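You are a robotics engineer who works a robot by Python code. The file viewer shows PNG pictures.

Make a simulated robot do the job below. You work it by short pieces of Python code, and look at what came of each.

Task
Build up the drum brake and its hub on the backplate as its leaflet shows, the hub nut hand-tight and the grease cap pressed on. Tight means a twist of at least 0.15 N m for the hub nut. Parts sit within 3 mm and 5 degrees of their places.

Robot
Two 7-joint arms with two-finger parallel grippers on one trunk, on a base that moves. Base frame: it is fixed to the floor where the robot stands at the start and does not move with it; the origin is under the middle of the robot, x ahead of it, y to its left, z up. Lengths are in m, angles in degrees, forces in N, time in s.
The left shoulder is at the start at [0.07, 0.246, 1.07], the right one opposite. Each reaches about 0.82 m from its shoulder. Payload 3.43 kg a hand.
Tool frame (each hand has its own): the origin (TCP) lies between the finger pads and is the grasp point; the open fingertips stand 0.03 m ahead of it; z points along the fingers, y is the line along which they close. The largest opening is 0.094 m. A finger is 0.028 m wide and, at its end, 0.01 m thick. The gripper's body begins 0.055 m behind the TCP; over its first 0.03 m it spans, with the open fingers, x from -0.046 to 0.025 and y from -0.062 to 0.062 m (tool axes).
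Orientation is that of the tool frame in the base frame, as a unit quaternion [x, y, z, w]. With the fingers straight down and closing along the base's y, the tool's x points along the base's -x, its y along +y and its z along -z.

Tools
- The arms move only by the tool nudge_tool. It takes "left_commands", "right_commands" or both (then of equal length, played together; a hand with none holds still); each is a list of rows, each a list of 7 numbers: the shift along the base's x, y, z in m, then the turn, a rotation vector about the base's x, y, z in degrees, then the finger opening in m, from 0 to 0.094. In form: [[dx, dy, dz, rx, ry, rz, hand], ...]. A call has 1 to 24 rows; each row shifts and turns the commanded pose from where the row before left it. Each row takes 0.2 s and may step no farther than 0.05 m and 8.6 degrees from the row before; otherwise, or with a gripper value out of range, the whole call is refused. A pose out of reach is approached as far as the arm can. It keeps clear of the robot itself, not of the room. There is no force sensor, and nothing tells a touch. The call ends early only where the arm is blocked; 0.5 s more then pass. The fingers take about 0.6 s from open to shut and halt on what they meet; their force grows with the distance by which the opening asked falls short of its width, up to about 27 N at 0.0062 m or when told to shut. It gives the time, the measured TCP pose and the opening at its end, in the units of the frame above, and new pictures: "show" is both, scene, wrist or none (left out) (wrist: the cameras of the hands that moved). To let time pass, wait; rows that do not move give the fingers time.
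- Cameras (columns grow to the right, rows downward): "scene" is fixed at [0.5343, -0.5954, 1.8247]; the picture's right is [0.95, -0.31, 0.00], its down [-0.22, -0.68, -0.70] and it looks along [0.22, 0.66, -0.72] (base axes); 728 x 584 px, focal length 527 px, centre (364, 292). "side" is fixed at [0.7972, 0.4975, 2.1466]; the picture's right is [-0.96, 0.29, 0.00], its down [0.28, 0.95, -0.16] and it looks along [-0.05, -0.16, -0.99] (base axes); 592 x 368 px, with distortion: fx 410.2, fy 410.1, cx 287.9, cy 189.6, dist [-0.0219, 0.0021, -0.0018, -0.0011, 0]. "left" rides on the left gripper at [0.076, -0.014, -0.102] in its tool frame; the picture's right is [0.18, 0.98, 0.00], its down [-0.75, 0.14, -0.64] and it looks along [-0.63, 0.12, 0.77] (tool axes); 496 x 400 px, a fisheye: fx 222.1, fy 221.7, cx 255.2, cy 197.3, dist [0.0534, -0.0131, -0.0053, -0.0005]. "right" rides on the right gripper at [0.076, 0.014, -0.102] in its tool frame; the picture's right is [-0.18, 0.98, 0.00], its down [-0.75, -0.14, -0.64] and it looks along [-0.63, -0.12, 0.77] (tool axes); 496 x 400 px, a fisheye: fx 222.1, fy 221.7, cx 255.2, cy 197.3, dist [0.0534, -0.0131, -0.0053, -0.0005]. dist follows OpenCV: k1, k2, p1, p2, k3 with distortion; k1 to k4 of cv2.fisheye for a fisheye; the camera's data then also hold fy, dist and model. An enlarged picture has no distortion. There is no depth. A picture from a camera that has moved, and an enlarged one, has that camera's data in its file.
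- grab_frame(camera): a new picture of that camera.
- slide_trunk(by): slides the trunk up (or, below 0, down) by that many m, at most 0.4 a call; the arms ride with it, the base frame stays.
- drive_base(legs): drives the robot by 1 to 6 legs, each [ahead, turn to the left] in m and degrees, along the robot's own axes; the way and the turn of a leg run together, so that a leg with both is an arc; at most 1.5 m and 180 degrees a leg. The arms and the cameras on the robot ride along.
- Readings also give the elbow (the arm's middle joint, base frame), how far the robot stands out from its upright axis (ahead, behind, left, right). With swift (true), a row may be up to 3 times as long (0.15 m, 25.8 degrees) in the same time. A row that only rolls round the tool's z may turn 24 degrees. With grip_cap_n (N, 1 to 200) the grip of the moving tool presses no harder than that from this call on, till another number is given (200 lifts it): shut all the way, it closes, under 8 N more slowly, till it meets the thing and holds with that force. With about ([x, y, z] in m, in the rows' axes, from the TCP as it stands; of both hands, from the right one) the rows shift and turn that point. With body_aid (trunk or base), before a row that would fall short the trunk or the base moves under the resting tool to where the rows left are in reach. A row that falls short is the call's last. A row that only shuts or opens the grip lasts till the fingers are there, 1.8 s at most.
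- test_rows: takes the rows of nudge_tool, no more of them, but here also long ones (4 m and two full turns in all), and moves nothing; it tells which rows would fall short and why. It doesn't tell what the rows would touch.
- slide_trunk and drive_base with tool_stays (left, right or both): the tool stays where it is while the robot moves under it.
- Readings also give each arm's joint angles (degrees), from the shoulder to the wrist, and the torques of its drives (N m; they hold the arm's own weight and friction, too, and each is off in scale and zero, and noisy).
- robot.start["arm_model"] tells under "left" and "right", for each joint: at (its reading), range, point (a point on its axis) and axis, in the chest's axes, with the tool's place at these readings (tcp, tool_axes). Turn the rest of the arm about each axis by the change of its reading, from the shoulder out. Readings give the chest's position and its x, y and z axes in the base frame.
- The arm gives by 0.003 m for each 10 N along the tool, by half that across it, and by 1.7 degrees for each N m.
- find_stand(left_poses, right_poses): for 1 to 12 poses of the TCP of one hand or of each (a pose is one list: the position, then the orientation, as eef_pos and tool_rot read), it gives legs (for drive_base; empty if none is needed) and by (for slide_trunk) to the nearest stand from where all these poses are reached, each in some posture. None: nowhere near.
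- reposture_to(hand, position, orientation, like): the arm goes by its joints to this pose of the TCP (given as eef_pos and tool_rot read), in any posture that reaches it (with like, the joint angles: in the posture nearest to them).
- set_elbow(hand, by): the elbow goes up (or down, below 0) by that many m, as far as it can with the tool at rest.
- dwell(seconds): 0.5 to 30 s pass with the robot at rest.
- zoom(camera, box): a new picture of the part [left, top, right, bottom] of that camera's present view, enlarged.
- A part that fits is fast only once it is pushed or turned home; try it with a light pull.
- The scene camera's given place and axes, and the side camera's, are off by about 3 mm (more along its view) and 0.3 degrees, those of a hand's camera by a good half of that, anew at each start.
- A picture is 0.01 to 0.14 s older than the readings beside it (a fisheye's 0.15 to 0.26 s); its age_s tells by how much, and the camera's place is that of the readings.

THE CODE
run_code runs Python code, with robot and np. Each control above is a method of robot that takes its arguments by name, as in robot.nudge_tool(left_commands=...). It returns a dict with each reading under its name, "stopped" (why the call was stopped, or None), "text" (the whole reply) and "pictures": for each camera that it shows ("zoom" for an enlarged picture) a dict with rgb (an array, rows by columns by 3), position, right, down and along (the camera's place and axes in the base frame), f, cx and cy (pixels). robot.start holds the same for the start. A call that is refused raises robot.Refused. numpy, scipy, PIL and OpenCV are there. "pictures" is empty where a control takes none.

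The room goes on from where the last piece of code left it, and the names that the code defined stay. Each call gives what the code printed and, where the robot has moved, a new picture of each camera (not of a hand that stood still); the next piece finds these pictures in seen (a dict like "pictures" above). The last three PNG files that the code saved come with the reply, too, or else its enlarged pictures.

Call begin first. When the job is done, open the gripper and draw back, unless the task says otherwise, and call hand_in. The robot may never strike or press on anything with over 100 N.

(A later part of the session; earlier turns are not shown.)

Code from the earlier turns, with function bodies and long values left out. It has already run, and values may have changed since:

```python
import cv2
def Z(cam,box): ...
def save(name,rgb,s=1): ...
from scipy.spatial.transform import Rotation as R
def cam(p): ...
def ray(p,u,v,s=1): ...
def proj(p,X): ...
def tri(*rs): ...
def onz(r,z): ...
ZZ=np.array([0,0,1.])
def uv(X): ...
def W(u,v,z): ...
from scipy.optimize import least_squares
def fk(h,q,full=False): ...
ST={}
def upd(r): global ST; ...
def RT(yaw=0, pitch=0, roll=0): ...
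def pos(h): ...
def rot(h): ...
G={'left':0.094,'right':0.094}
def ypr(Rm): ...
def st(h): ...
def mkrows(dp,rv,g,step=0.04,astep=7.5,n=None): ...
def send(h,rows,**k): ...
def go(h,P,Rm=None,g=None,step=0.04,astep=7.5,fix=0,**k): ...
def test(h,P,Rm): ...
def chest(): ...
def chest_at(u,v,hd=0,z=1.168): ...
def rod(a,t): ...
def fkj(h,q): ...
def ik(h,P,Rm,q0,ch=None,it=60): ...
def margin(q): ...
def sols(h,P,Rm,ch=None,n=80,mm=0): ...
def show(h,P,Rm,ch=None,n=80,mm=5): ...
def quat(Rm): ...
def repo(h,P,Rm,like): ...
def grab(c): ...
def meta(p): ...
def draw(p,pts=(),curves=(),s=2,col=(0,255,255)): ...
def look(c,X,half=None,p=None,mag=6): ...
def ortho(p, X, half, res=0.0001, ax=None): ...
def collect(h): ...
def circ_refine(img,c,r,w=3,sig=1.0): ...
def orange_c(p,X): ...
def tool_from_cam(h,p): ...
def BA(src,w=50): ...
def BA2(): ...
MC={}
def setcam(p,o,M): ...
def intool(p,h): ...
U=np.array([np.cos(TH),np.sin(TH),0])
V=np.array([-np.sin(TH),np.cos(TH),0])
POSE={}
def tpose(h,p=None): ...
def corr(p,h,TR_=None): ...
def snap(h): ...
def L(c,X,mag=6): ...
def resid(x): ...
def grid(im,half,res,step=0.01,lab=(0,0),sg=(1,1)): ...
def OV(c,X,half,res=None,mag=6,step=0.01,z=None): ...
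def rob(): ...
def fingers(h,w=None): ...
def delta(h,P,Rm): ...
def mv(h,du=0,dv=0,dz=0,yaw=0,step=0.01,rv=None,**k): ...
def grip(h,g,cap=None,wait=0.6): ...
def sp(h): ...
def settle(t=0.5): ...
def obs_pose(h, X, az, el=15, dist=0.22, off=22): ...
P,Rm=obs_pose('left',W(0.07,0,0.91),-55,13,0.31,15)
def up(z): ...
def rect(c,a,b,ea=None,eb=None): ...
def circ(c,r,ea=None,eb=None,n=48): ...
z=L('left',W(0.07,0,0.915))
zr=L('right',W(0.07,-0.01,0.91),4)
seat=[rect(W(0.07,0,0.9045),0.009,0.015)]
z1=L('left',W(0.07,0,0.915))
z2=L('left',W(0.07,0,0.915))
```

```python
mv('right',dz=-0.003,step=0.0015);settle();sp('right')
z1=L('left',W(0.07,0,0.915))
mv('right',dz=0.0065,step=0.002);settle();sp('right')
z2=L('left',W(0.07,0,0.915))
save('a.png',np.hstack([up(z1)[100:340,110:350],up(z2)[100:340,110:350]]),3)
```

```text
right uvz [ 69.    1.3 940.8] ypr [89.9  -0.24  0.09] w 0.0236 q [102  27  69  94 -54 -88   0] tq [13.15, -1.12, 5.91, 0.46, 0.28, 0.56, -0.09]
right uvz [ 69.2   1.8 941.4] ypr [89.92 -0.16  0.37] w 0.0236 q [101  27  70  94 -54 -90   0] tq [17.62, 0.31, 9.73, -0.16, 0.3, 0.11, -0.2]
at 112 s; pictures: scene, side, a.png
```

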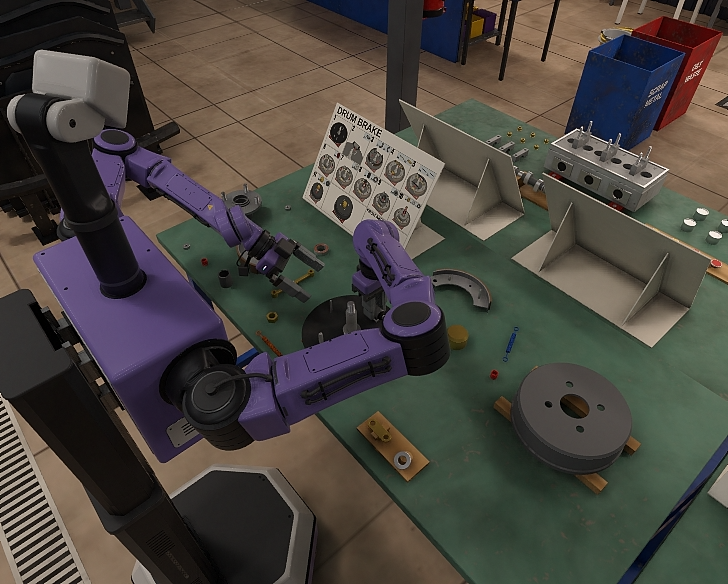

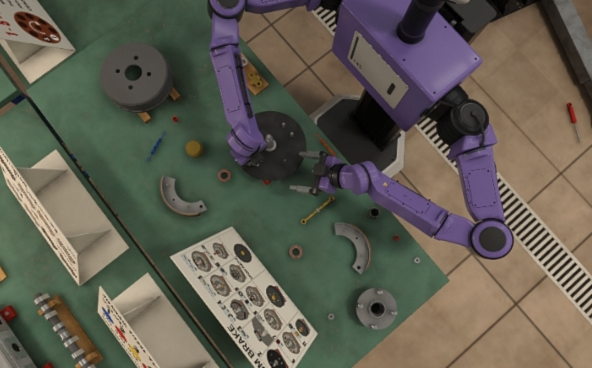

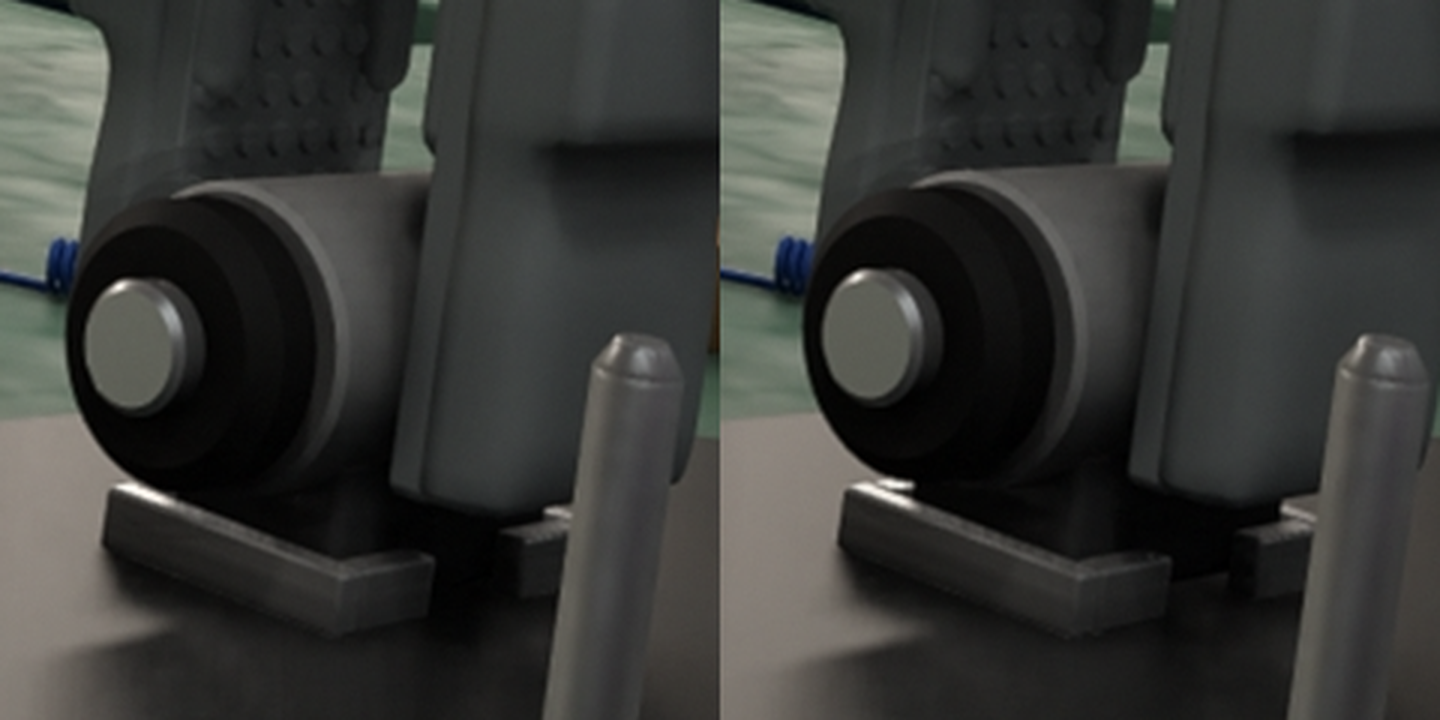

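```python
mv('right',dz=-0.0035,dv=-0.0005,step=0.002);settle()
grip('right',0.040);
mv('right',dz=0.04,step=0.015);go('right',W(0.10,-0.02,1.05),RT(90));settle();sp('right')
z2=L('left',W(0.07,0,0.915))
save('a.png',np.hstack([cv2.resize(up(z2)[100:340,110:350].copy(),(601,601)),OV('right',W(0.07,0,0.920),0.04,mag=4)]))
```

```text
right width 0.0405
right uvz [ 100.3  -19.1 1049.2] ypr [89.95 -0.15  0.21] w 0.0405 q [ 111   28   73   87  -39 -102   -3] tq [17.77, 0.83, 8.02, -1.98, -0.32, 0.0, -0.1]
at 118 s; pictures: scene, right, side, a.png
```

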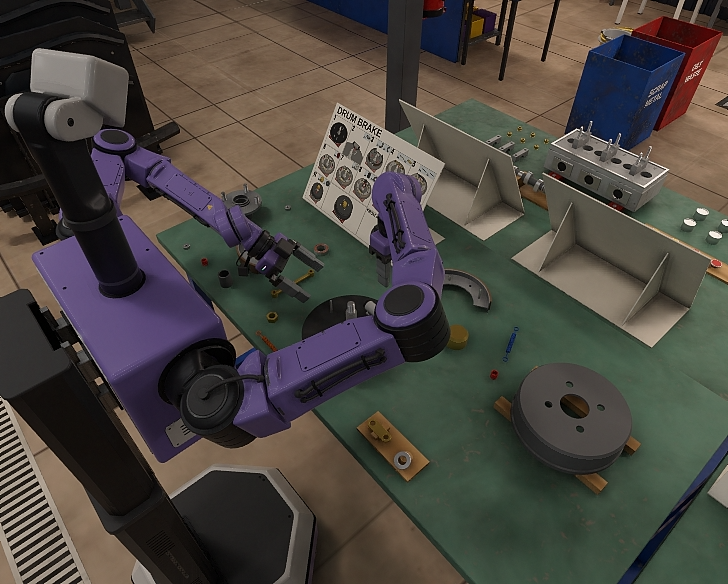

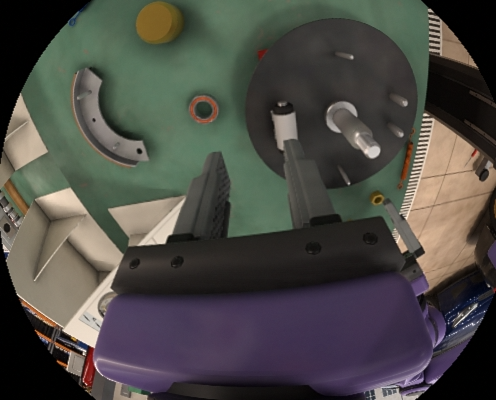

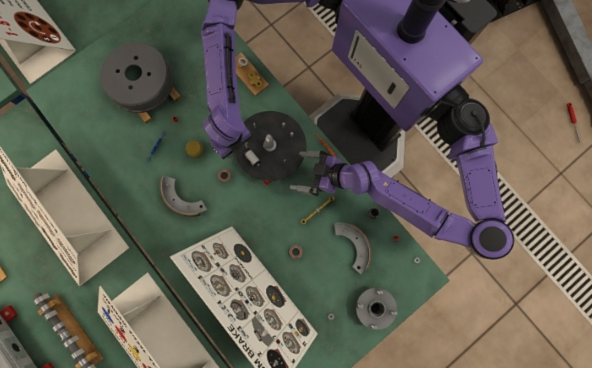

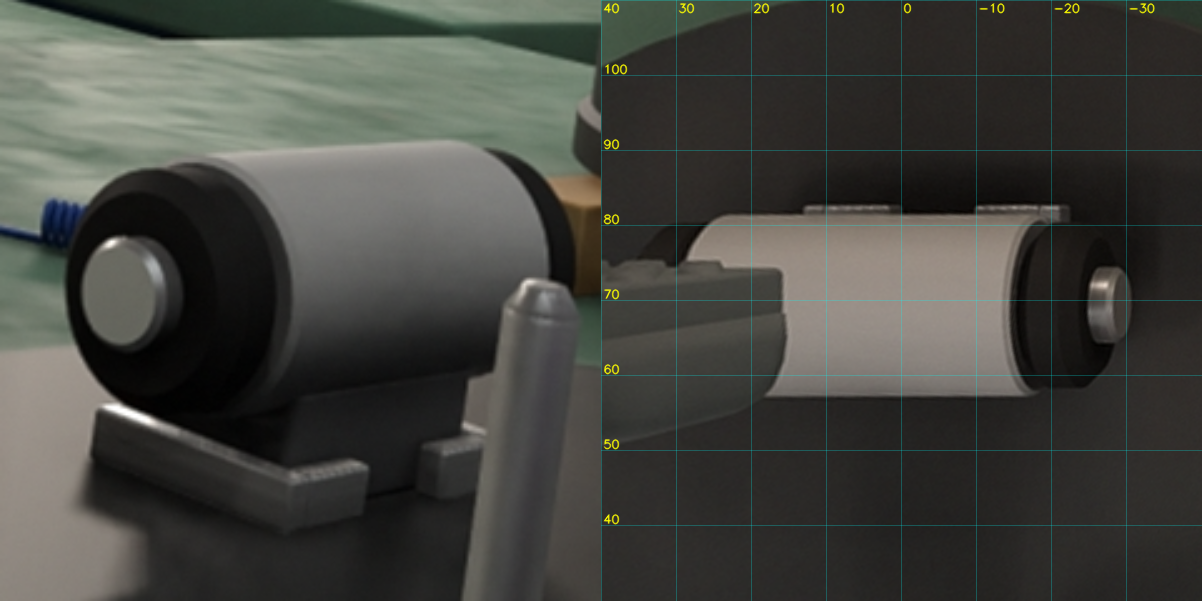

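```python
go('left',W(-0.02,0.2,1.08),RT(-45,30));go('left',W(0.03,0.42,1.05),RT(0,0));settle();sp('left')
save('a.png',np.hstack([OV('right',W(0.305,-0.055,0.8688),0.09,mag=3),OV('side',W(0.305,-0.055,0.8688),0.09,mag=5)]))
save('b.png',OV('left',W(0.0,0.40,0.8688),0.09,res=0.0002,mag=2.5))
```

```text
left uvz [  29.7  421.3 1051.3] ypr [ 0.14 -0.4   0.02] w 0.0942 q [ 131   69   55  108  -41 -108   70] tq [11.17, -5.3, 7.48, -1.67, 0.05, 0.03, -0.02]
at 121 s; pictures: scene, left, side, a.png, b.png
```

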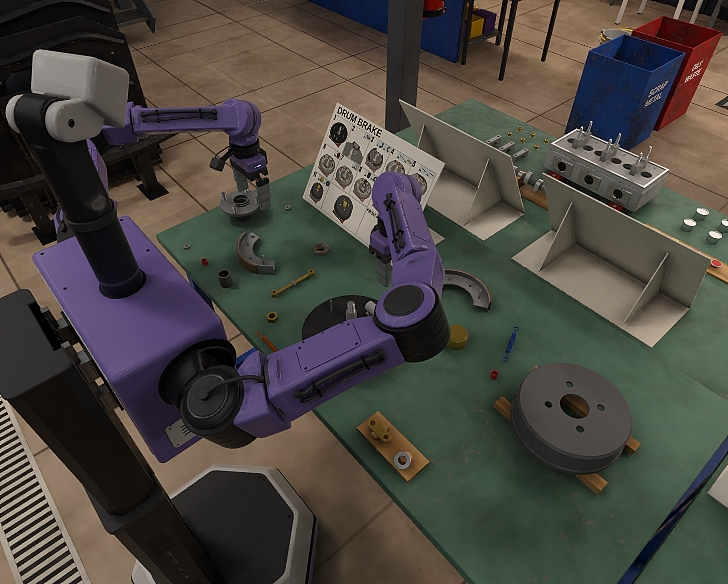

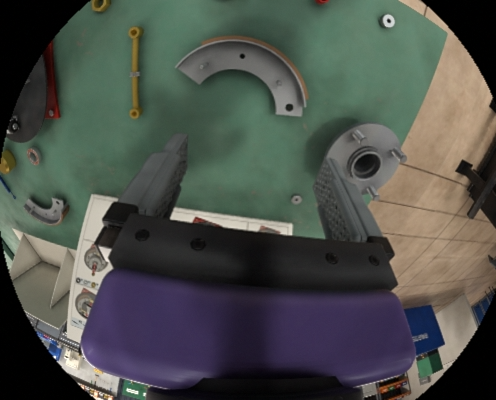

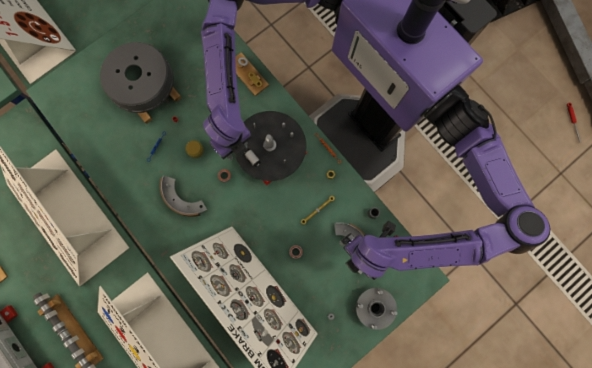

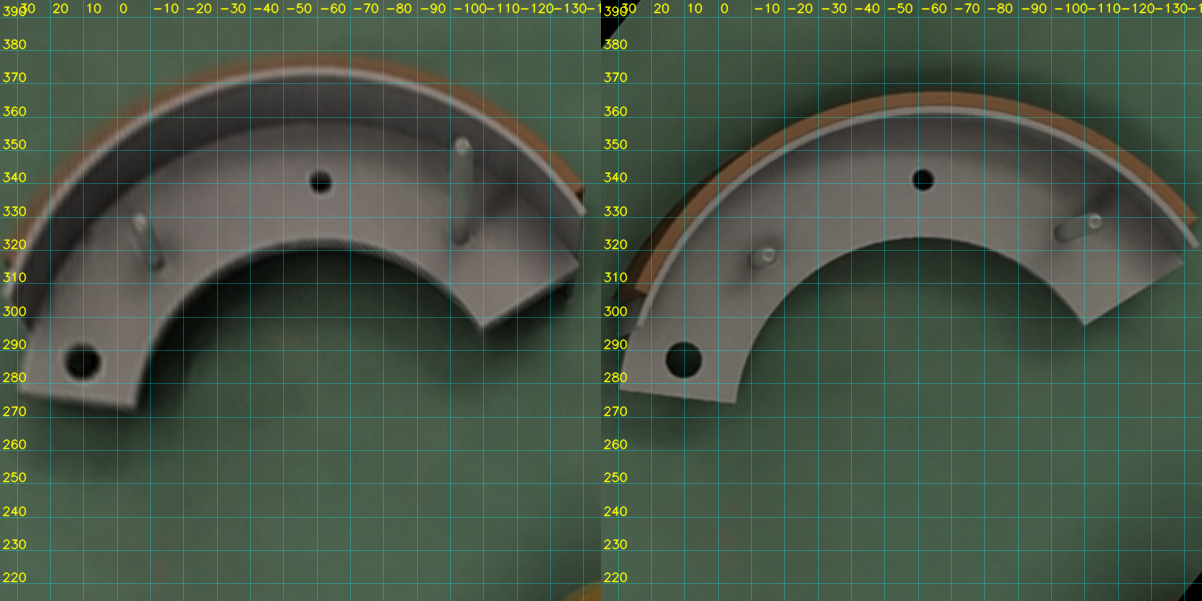

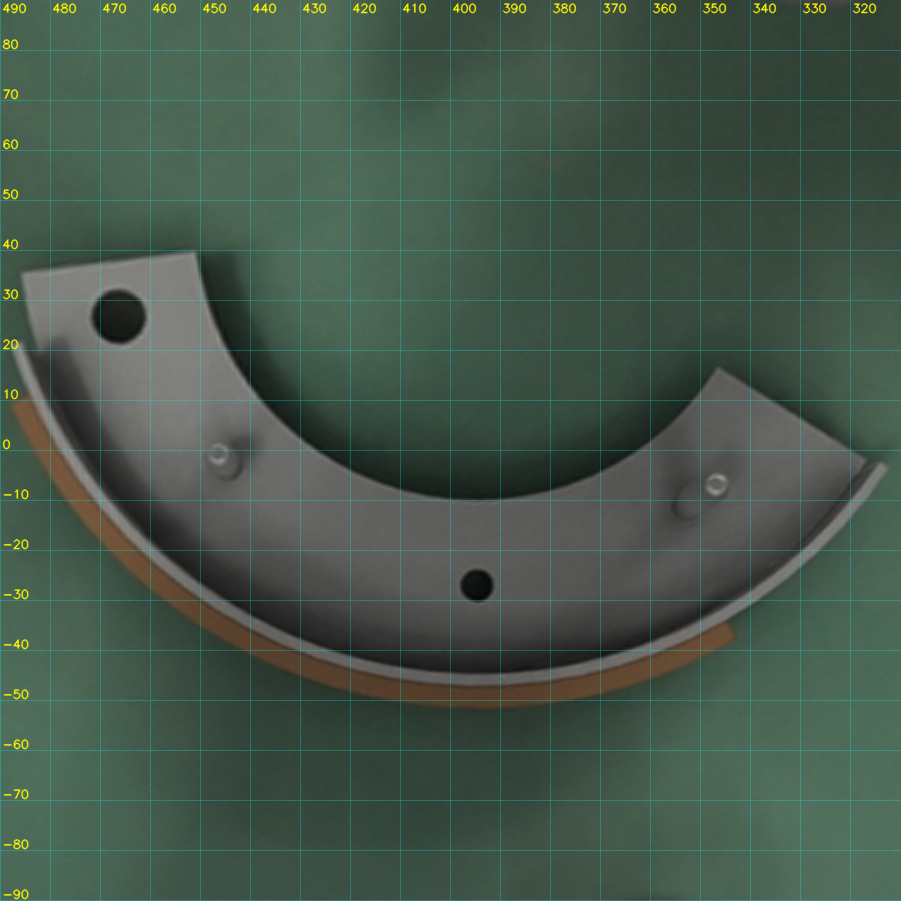

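```python
def D(a): return np.cos(np.radians(a))*U+np.sin(np.radians(a))*V
cB=W(0.047,0.3950,0)
g=cB+0.0766*D(172)
go('left',g+0.97*ZZ,RT(-98),g=0.060);go('left',g+0.92*ZZ,RT(-98),fix=1);settle();sp('left')
a=OV('left',W(0.0,0.41,0.8688),0.07,mag=2)
go('left',g+0.886*ZZ,RT(-98),step=0.015,fix=1);settle();sp('left')
grip('left',0.0,cap=200);sp('left')
b=OV('left',W(0.0,0.41,0.8688),0.07,mag=2)
save('a.png',np.hstack([a,b]))
```

```text
left uvz [-28.7 406.4 920. ] ypr [-98.01   0.19  -0.08] w 0.0602 q [113  79  55 123 -66 -92 -28] tq [8.81, -3.82, 7.1, 0.11, 0.03, 0.03, -0.06]
left uvz [-28.5 405.5 887.8] ypr [-98.08   0.16  -0.08] w 0.0602 q [109  77  53 121 -71 -85 -30] tq [9.37, -3.12, 6.81, 0.45, 0.04, 0.0, -0.05]
left width 0.0423
left uvz [-28.4 405.8 887.8] ypr [-98.07   0.09  -0.08] w 0.0423 q [109  77  53 121 -71 -85 -30] tq [9.38, -2.91, 6.93, 0.34, 0.04, -0.09, 0.08]
at 130 s; pictures: scene, left, side, a.png
```

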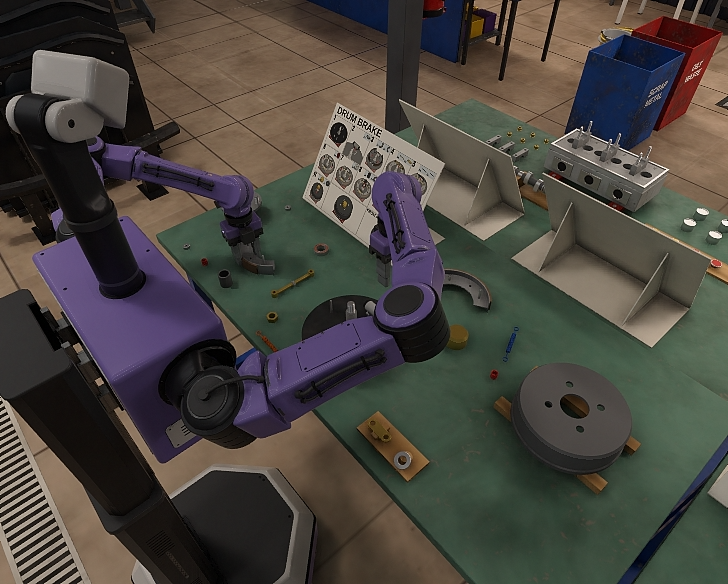

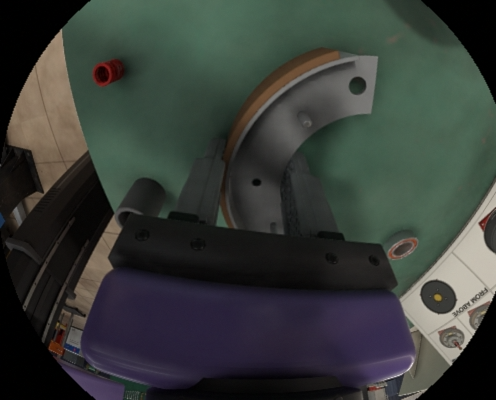

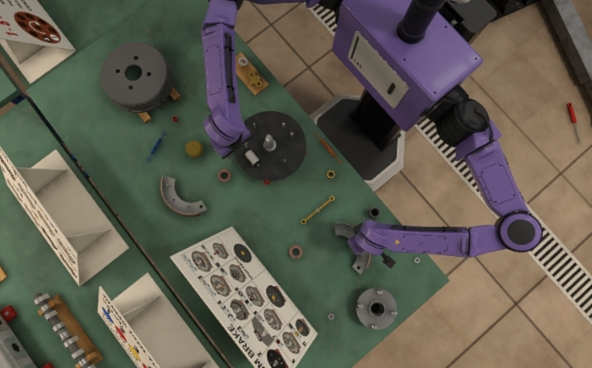

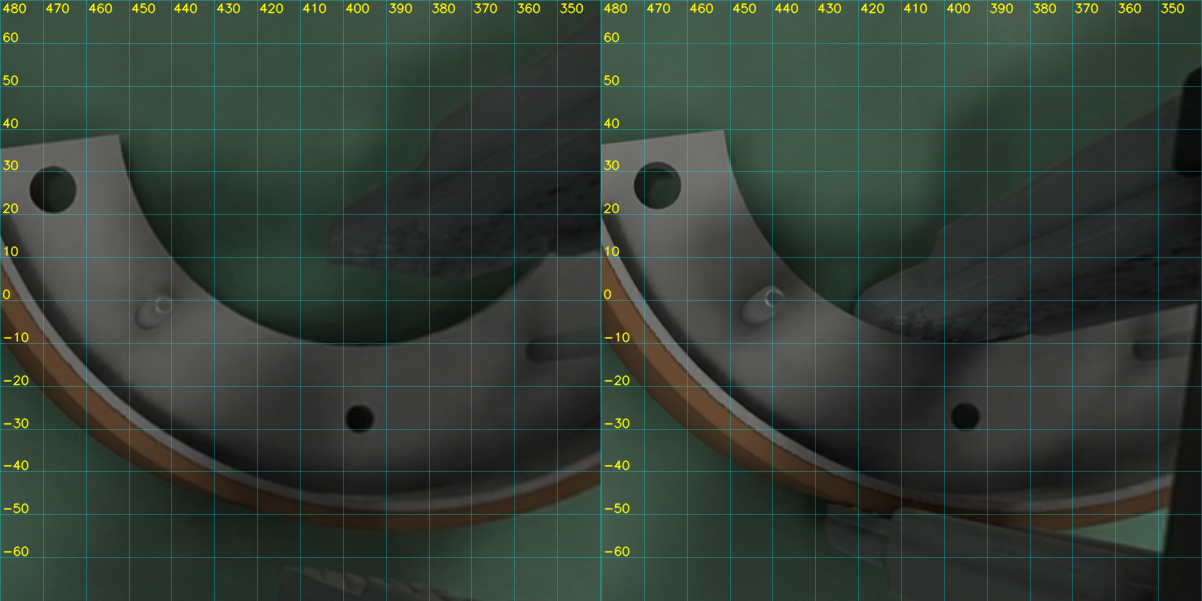

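```python
def findc(p,X,r,w=0.003,ax=None,pol=0,arc=None,res=None):
    res=res or max(0.0001,r/80);half=r+w+0.002;ex,ey=ax if ax is not None else (-V,-U)
    im=ortho(p,X,half,res,(ex,ey)).astype(np.float32);n=(im.shape[0]-1)//2
    im=cv2.GaussianBlur(im,(0,0),1.2);gx=cv2.Sobel(im,cv2.CV_32F,1,0);gy=cv2.Sobel(im,cv2.CV_32F,0,1)
    a=np.linspace(0,2*np.pi,90,endpoint=False) if arc is None else np.radians(np.linspace(*arc,60));rr=r/res
    def score(dx,dy):
        x=(n+dx[...,None]+rr*np.cos(a)).astype(np.float32).reshape(-1,len(a));y=(n+dy[...,None]+rr*np.sin(a)).astype(np.float32).reshape(-1,len(a))
        d=cv2.remap(gx,x,y,cv2.INTER_LINEAR)*np.cos(a)[:,None]+cv2.remap(gy,x,y,cv2.INTER_LINEAR)*np.sin(a)[:,None]
        d=np.linalg.norm(d,axis=2) if pol==0 else np.maximum(0,pol*d.sum(2))
        return np.sqrt(d).mean(1).reshape(dx.shape)
    k=int(w/res);dx,dy=np.meshgrid(np.arange(-k,k+1.),np.arange(-k,k+1.));s=score(dx,dy);i=np.unravel_index(s.argmax(),s.shape)
    dx,dy=np.meshgrid(dx[i]+np.arange(-1,1.1,.2),dy[i]+np.arange(-1,1.1,.2));s=score(dx,dy);i=np.unravel_index(s.argmax(),s.shape)
    return np.array(X)+res*(dx[i]*ex+dy[i]*ey)
def toT(h,X): T,Rt=POSE[h];return (np.array(X)-T)@Rt
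def frT(h,x): T,Rt=POSE[h];return T+np.array(x)@Rt.T
def refind(h,x,r,mag=6,**k):
    # find a held circle again, in the plane square to the tool
    T,Rt=POSE[h];X=frT(h,x);z=L(h,X,mag);Y=findc(z,X,r,ax=(-Rt[:,1],Rt[:,0]),**k);return toT(h,Y),z
def patch(z,X,rs,half=0.012,ax=None,n=150):
    res=half/n;im=np.ascontiguousarray(ortho(z,X,half,res,ax))
    im=np.clip(im*min(2.5,170/max(1,np.percentile(im,95))),0,255).astype(np.uint8)
    for r in np.atleast_1d(rs):
        for a in np.linspace(0,2*np.pi,24,endpoint=False): cv2.circle(im,(int(round(n+r/res*np.cos(a))),int(round(n+r/res*np.sin(a)))),1,(0,255,255),-1)
    return im
zw=0.8688+0.0006
hs=toT('left',findc(L('left',W(-0.027,0.3947,zw)),W(-0.027,0.3947,zw),0.0033))
hb=toT('left',findc(L('left',W(0.027,0.4667,zw)),W(0.027,0.4667,zw),0.0055))
print(hs*1000,hb*1000,np.linalg.norm(hs-hb))
mv('left',dz=0.03);go('left',g+1.0*ZZ,RT(-98));settle();sp('left')
hs2,z1=refind('left',hs,0.0033);hb2,z2=refind('left',hb,0.0055);print(hs2*1000,hb2*1000,np.linalg.norm(hs2-hb2))
save('a.png',np.hstack([patch(z1,frT('left',hs2),0.0033),patch(z2,frT('left',hb2),0.0055)]))
```

```text
[-10.0811   2.7887  18.4047] [68.309  45.9354 18.2216] 0.08948000894054488
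left uvz [-28.2 406.2 999.8] ypr [-98.08  -0.24   0.18] w 0.0423 q [ 124   80   57  124  -51 -106  -22] tq [9.52, -4.99, 7.65, -0.75, 0.0, 0.01, -0.04]
[-10.1011   2.7887  18.4047] [68.249  45.9754 18.2216] 0.08946427066054315
at 133 s; pictures: scene, left, side, a.png
```

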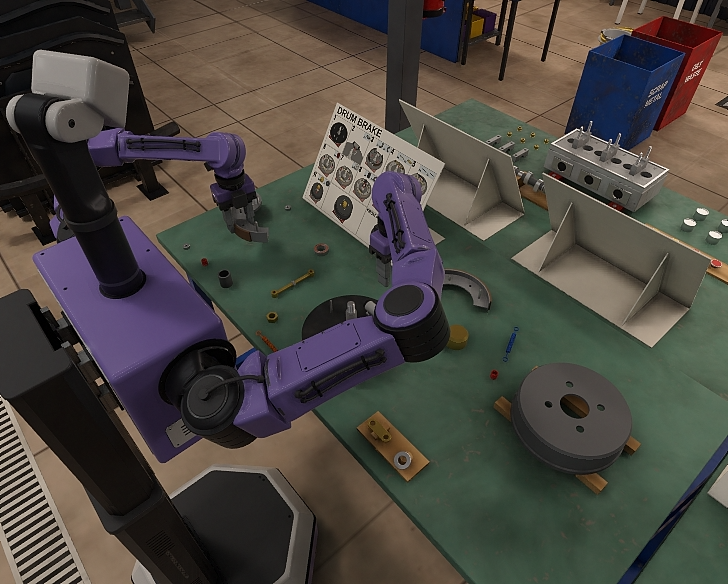

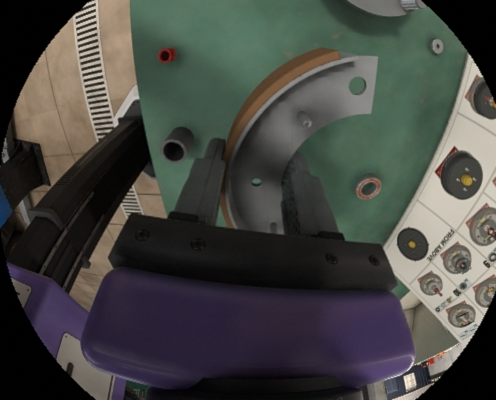

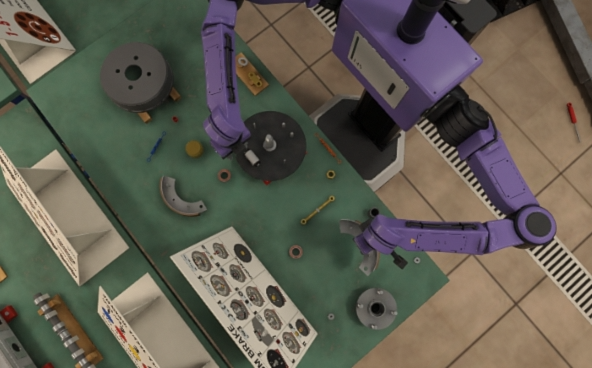

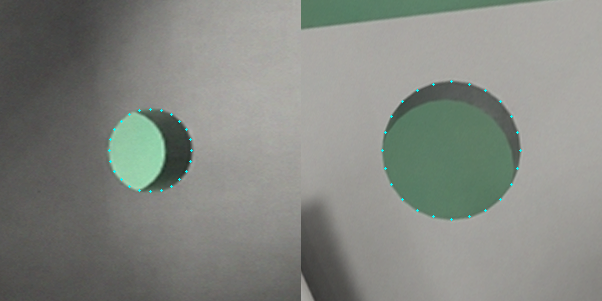

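```python
def rescale(h,pts,f): o=MC[h][0];return [o+(p-o)*f for p in pts]
hs,hb=rescale('left',[hs2,hb2],0.09/np.linalg.norm(hs2-hb2));print(hs*1000,hb*1000)
PL={'spindle':(W(0,0,0.9946),0.006),'anchorL':(W(-0.072,0.02,0.9304),0.0022),'anchorR':(W(-0.072,-0.02,0.9304),0.0022),'holdL':(W(0,0.074,0.9417),0.00125),'holdR':(W(0,-0.074,0.9417),0.00125)}
def localize(h,keys,w=0.002,name='c.png',verbose=True):
    snap(h);T,Rt=POSE[h];obs=[];ims=[]
    for k in keys:
        X,r=PL[k][:2];z=L(h,X)
        if z is None: continue
        Y=findc(z,X,r,w,**(PL[k][2] if len(PL[k])>2 else {}));o,M=cam(z);d=Rt.T@(Y-o);obs.append((k,X,d/np.linalg.norm(d)));ims.append(patch(z,Y,r,max(0.008,r*1.5),n=90))
    def res(x):
        T2=T+x[:3];R2=R.from_rotvec(x[3:]).as_matrix()@Rt;out=[]
        for k,X,d in obs:
            c=R2.T@(X-T2)-MC[h][0];out.append((c-d*(c@d))/0.00015)
        return np.r_[np.concatenate(out),x/np.array([.0006]*3+[.001]*3)]
    s=least_squares(res,np.zeros(6),x_scale=1e-3,loss='soft_l1',f_scale=1.5)
    POSE[h]=(T+s.x[:3],R.from_rotvec(s.x[3:]).as_matrix()@Rt)
    if verbose: print('loc',h,(uv(POSE[h][0])*1000).round(1),ypr(POSE[h][1]).round(2),'corr',(s.x[:3]*1000).round(2),{o[0]:round(float(np.linalg.norm(s.fun[3*i:3*i+3])*0.15),2) for i,o in enumerate(obs)})
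    if name: save(name,np.hstack(ims))
def aim2(xa,xb,A,B,Rm):
    # tool pose that sets the held points xa,xb over A,B (turning Rm about the vertical only); height by A
    d=Rm@(xb-xa);t=np.array(B)-A;an=np.arctan2(t[1],t[0])-np.arctan2(d[1],d[0]);R2=R.from_euler('z',an).as_matrix()@Rm
    P=(np.array(A)+B)/2-R2@(xa+xb)/2;return P,R2
def goto_rel(h,P,Rm,step=0.01):
    T,Rt=POSE[h];return send(h,mkrows(np.array(P)-T,R.from_matrix(Rm@Rt.T).as_rotvec(degrees=True) if Rm is not None else np.zeros(3),G[h],step,4))
P,Rm=obs_pose('right',W(-0.03,-0.06,0.915),70,13,0.31,15);print(uv(P),ypr(Rm))
go('right',P+np.array([0,0,0.07]),Rm,g=0.094);go('right',P,Rm);sp('right')
P,Rm=aim2(hs,hb,W(0,-0.074,0.95),W(-0.072,-0.02,0.95),RT(0));print(uv(P),ypr(Rm))
go('left',W(-0.01,0.25,1.07),RT(-50));go('left',P+0.10*ZZ,Rm);go('left',P+0.01*ZZ,Rm,step=0.02,fix=1);settle();sp('left')
localize('left',['anchorL','spindle','holdL','holdR','anchorR'])
print(uv(frT('left',hs))*1000,uv(frT('left',hb))*1000)
snap('right');save('a.png',up(L('right',W(-0.03,-0.06,0.93),2.5)),2)
```

```text
[-10.6319   2.8923  19.1449] [68.1873 46.3376 18.9608]
[-0.076  -0.2267  0.9825] [70. 52.  0.]
right uvz [ -73.3 -227.4  983.2] ypr [69.83 52.01  0.27] w 0.0939 q [105 113  65 130 -36 -67 -50] tq [4.7, -2.51, 7.28, 2.21, 0.27, 0.52, -0.14]
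[-0.0109 -0.0754  0.9691] [-8.0063 -0.      0.    ]
left uvz [-11.1 -75.5 978.9] ypr [-8.07 -0.22  0.1 ] w 0.0423 q [118 -16  60  73 -28 -78  88] tq [14.01, 5.91, 5.45, -5.16, 0.06, -0.01, -0.04]
loc left [-11.4 -76.1 978.9] [-8.19 -0.25  0.15] corr [ 0.01 -0.61  0.03] {'anchorL': 0.23, 'spindle': 0.12, 'holdL': 0.11, 'holdR': 2.01, 'anchorR': 2.71}
[ -0.508  -74.6534 959.7244] [-72.3286 -20.4189 960.3664]
at 145 s; pictures: scene, right, left, side, c.png, a.png
```

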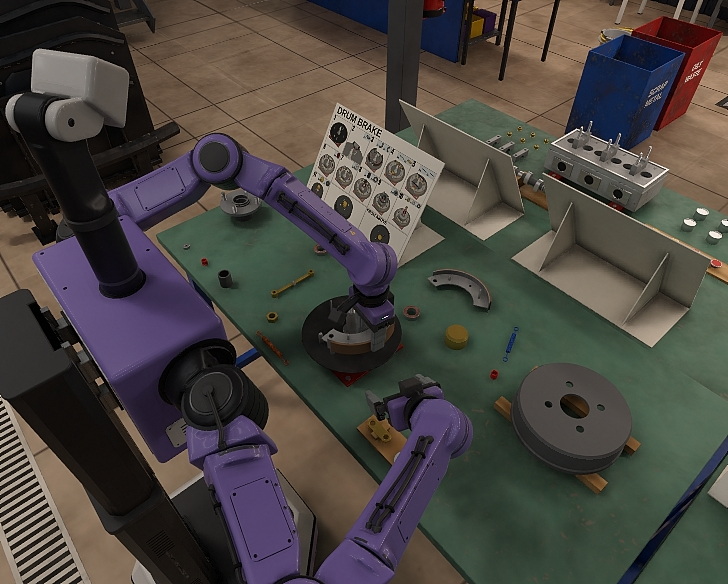

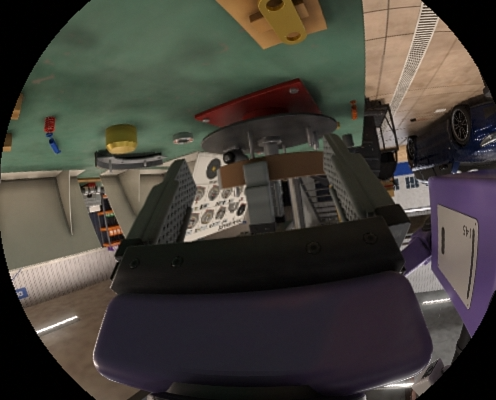

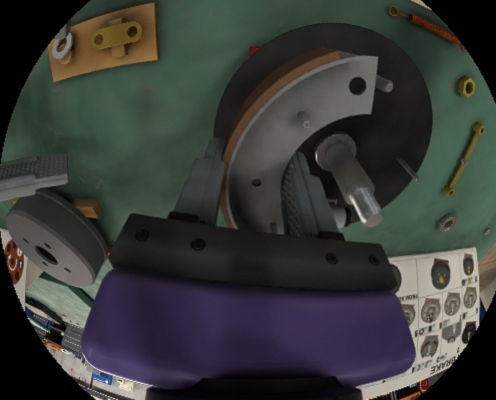

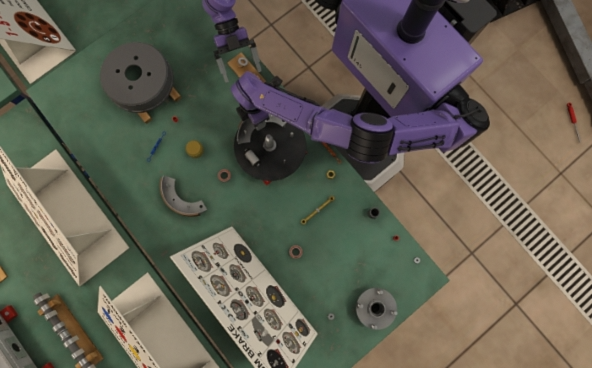

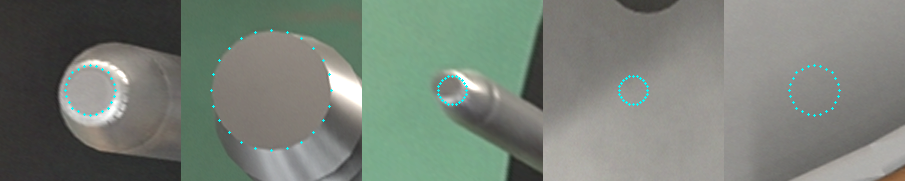

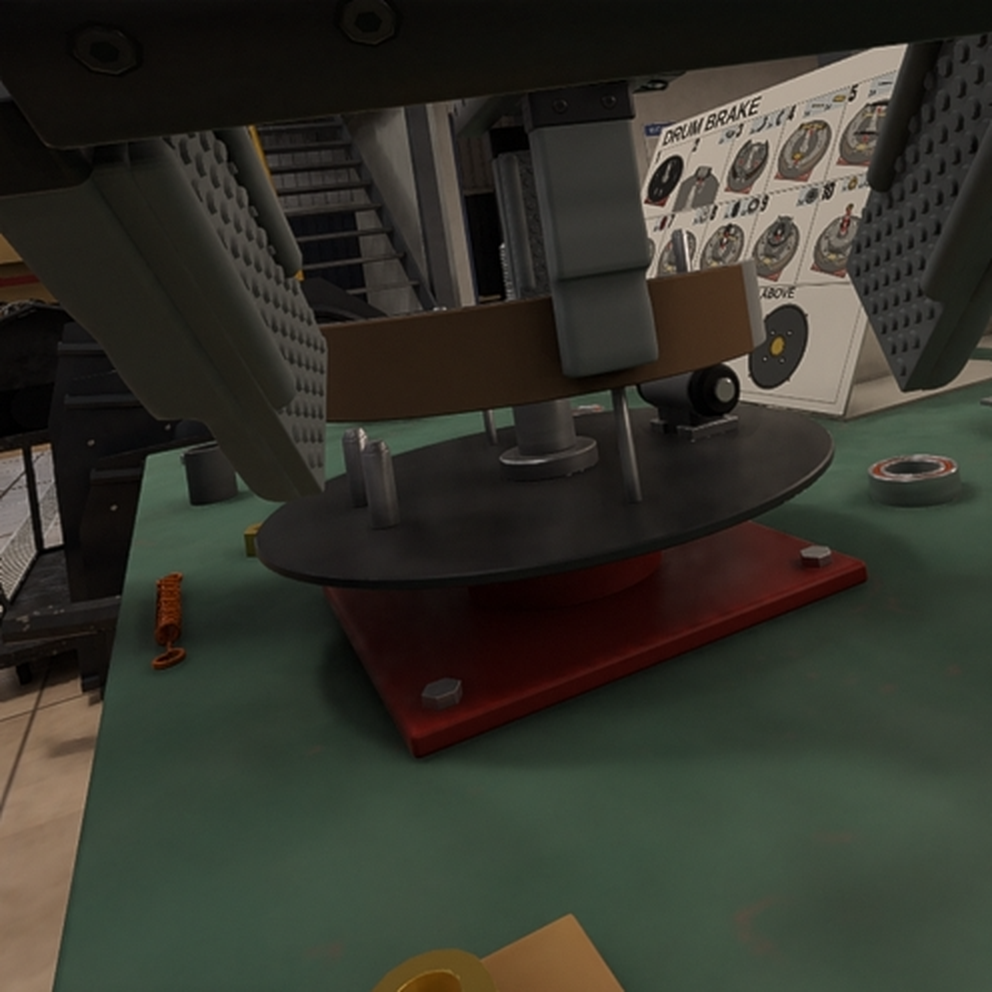

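```python
def step2(h,xa,xb,A,B,z,keys,Rm=None,step=0.004,name=None):
    A=np.array([A[0],A[1],z]);B=np.array([B[0],B[1],z])
    P,R2=aim2(xa,xb,A,B,POSE[h][1] if Rm is None else Rm);goto_rel(h,P,R2,step);settle();localize(h,keys,name=name)
    print('   err a',((uv(frT(h,xa))-uv(A))*1000).round(2),'b',((uv(frT(h,xb))-uv(B))*1000).round(2),'tq',ST[h+'_joint torques'])
A_,B_=W(0,-0.074,0),W(-0.072,-0.02,0);K=['anchorL','spindle','holdL']
step2('left',hs,hb,A_,B_,0.949,K,RT(0))
step2('left',hs,hb,A_,B_,0.947,K)
ims=[patch(L('left',frT('left',x)),frT('left',x),r) for x,r in((hs,0.0033),(hb,0.0055))]
step2('left',hs,hb,A_,B_,0.940,K,step=0.002)
ims+=[patch(L('left',frT('left',x)),frT('left',x),r) for x,r in((hs,0.0033),(hb,0.0055))]
save('a.png',np.hstack(ims))
```

```text
loc left [-10.8 -75.6 968.9] [-7.58  0.22 -0.12] corr [ 0.25 -0.66  0.1 ] {'anchorL': 0.15, 'spindle': 0.07, 'holdL': 0.14}
   err a [ 0.23 -0.19  0.77] b [-0.17 -0.73  0.56] tq [14.53, 5.4, 5.69, -5.38, 0.11, 0.0, -0.04]
loc left [-11.  -75.9 965.8] [-8.05  0.29 -0.12] corr [ 0.92 -0.25  0.1 ] {'anchorL': 0.32, 'spindle': 0.14, 'holdL': 0.22}
   err a [ 0.   -0.54 -0.29] b [ 0.04 -0.49 -0.59] tq [14.57, 5.07, 5.86, -5.08, 0.05, 0.04, -0.05]
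loc left [-11.2 -75.4 960.3] [-8.04  0.17 -0.1 ] corr [ 0.33 -0.57 -0.92] {'anchorL': 0.34, 'spindle': 0.18, 'holdL': 0.22}
   err a [-0.24 -0.08  1.2 ] b [-0.21 -0.04  1.07] tq [14.22, 4.74, 5.59, -5.06, 0.06, 0.03, -0.06]
at 149 s; pictures: scene, left, side, a.png
```

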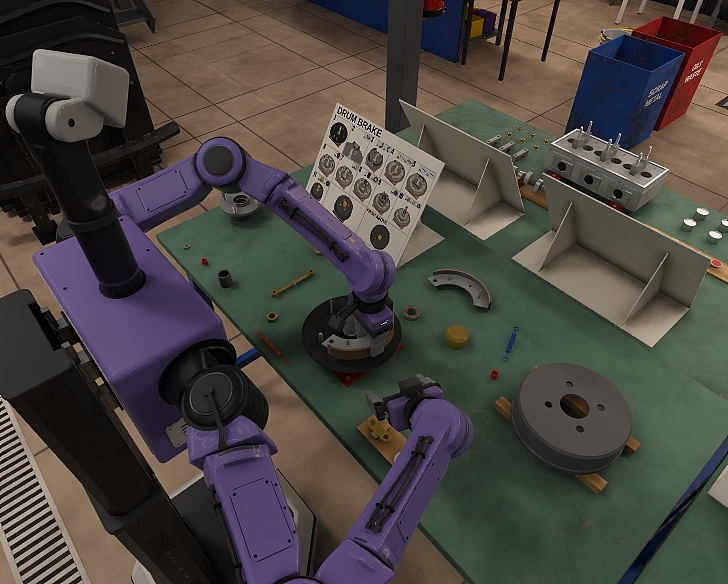

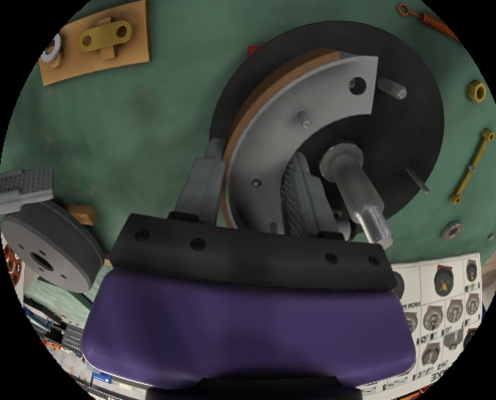

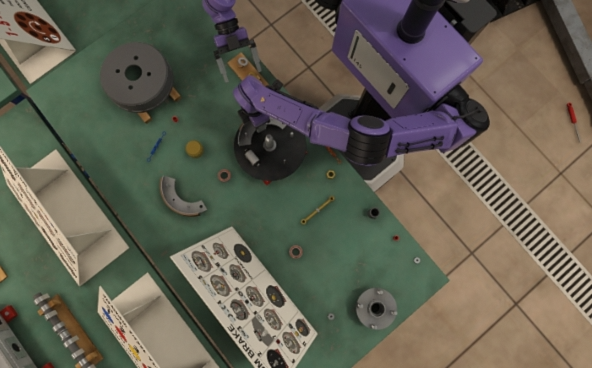

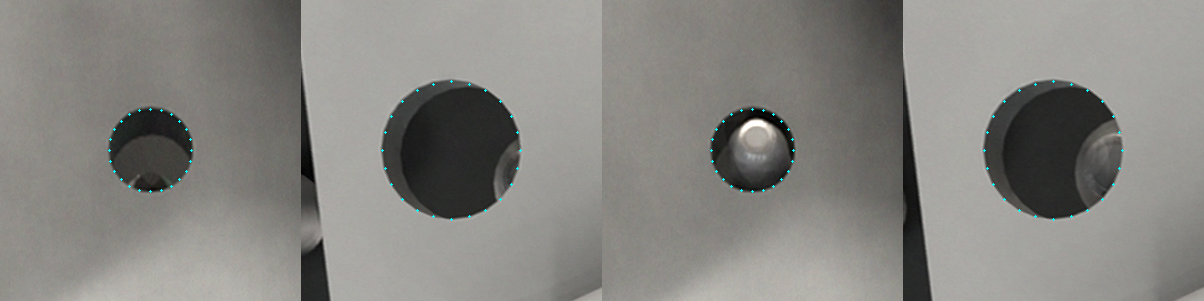

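```python
K=['anchorL','holdL']
step2('left',hs,hb,A_,B_,0.934,K,step=0.003)
step2('left',hs,hb,A_,B_,0.927,K,step=0.002)
ims=[patch(L('left',frT('left',x)),frT('left',x),r) for x,r in((hs,0.0033),(hb,0.0055))]
step2('left',hs,hb,A_,B_,0.920,K,step=0.002)
ims+=[patch(L('left',frT('left',x)),frT('left',x),r) for x,r in((hs,0.0033),(hb,0.0055))]
save('a.png',np.hstack(ims))
snap('right');save('b.png',up(L('right',W(-0.02,-0.06,0.915),3.5)),2)
```

```text
loc left [-10.9 -74.9 953.5] [-7.94  0.27 -0.11] corr [ 0.19 -1.02  0.42] {'anchorL': 0.58, 'holdL': 0.47}
   err a [0.13 0.47 0.42] b [0.07 0.39 0.15] tq [14.91, 5.28, 5.67, -4.96, 0.01, -0.12, -0.06]
loc left [-11.5 -75.9 946.1] [-7.94  0.19 -0.11] corr [ 0.03 -0.62  0.72] {'anchorL': 0.53, 'holdL': 0.57}
   err a [-0.54 -0.53  0.02] b [-0.6  -0.61 -0.15] tq [14.59, 4.67, 5.77, -4.78, 0.1, -0.01, -0.05]
loc left [-10.5 -76.1 939.4] [-7.86  0.17 -0.07] corr [ 0.47 -0.37  0.38] {'anchorL': 0.54, 'holdL': 0.51}
   err a [ 0.51 -0.75  0.25] b [ 0.38 -0.93  0.15] tq [14.59, 5.19, 5.53, -5.05, -0.09, -0.02, -0.06]
at 154 s; pictures: scene, left, side, a.png, b.png
```

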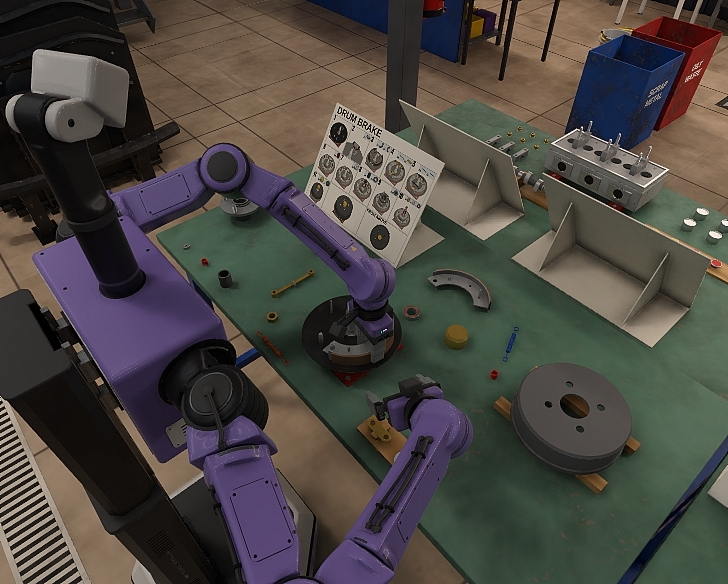

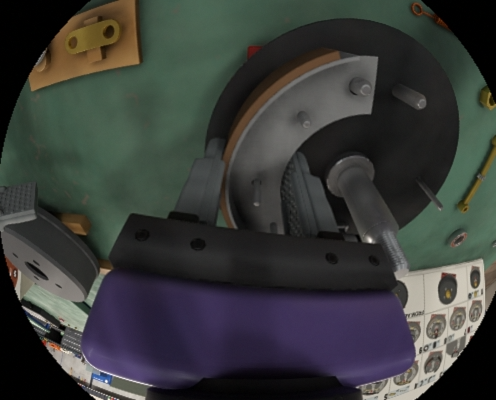

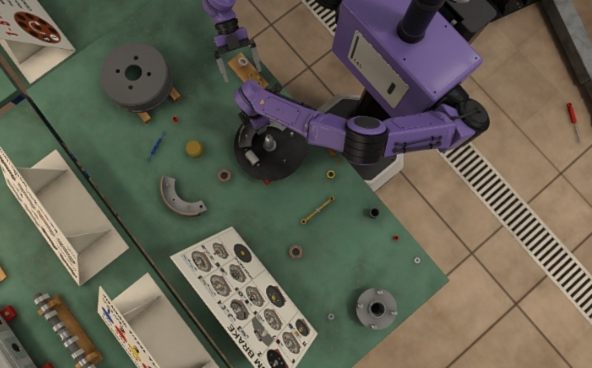

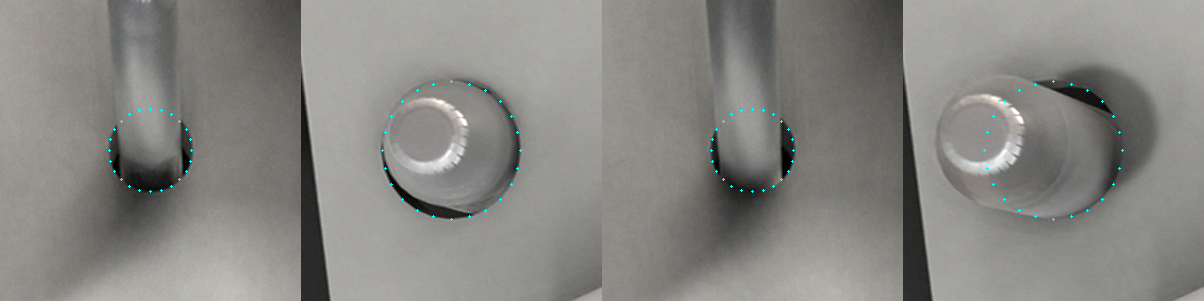

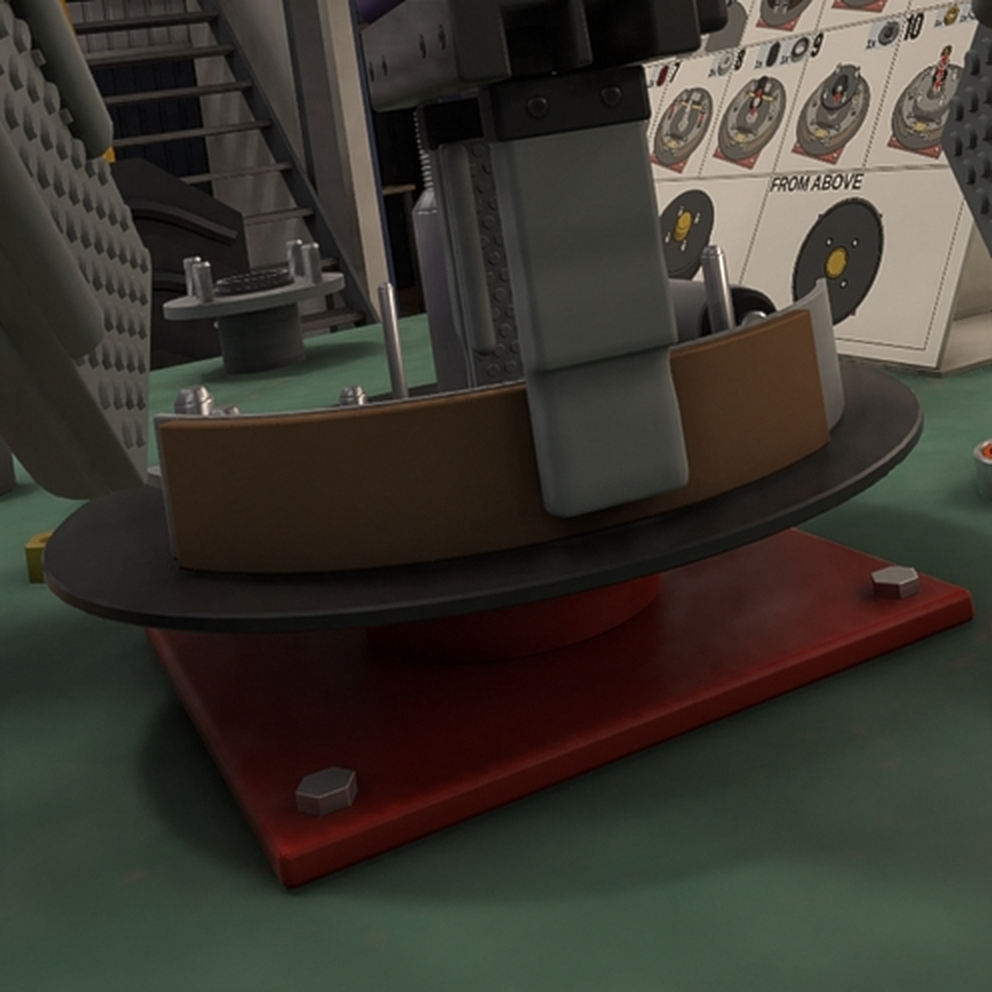

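```python
mv('left',dz=-0.0018,dv=0.0004,step=0.001);settle();sp('left')
grip('left',0.056);mv('left',dz=0.03,step=0.015);mv('left',dz=0.10,step=0.03)
go('left',W(-0.10,0.40,1.10),RT(-30,0),g=0.094)
go('right',W(-0.06,-0.24,1.08),RT(50,30));go('right',W(0.05,-0.22,1.08),RT(0,0),g=0.06);settle()
save('a.png',np.hstack([OV('side',W(0,-0.04,0.9188),0.09,mag=5),cv2.resize(L('scene',W(0,0,0.92),5)['rgb'],(749,601))]))
```

```text
left uvz [-10.4 -74.1 936.9] ypr [-8.05  0.04 -0.21] w 0.0423 q [114 -18  57  73 -32 -73  87] tq [14.7, 5.43, 4.42, -5.1, -0.46, -0.52, -0.28]
left width 0.0567
at 166 s; pictures: scene, right, left, side, a.png
```

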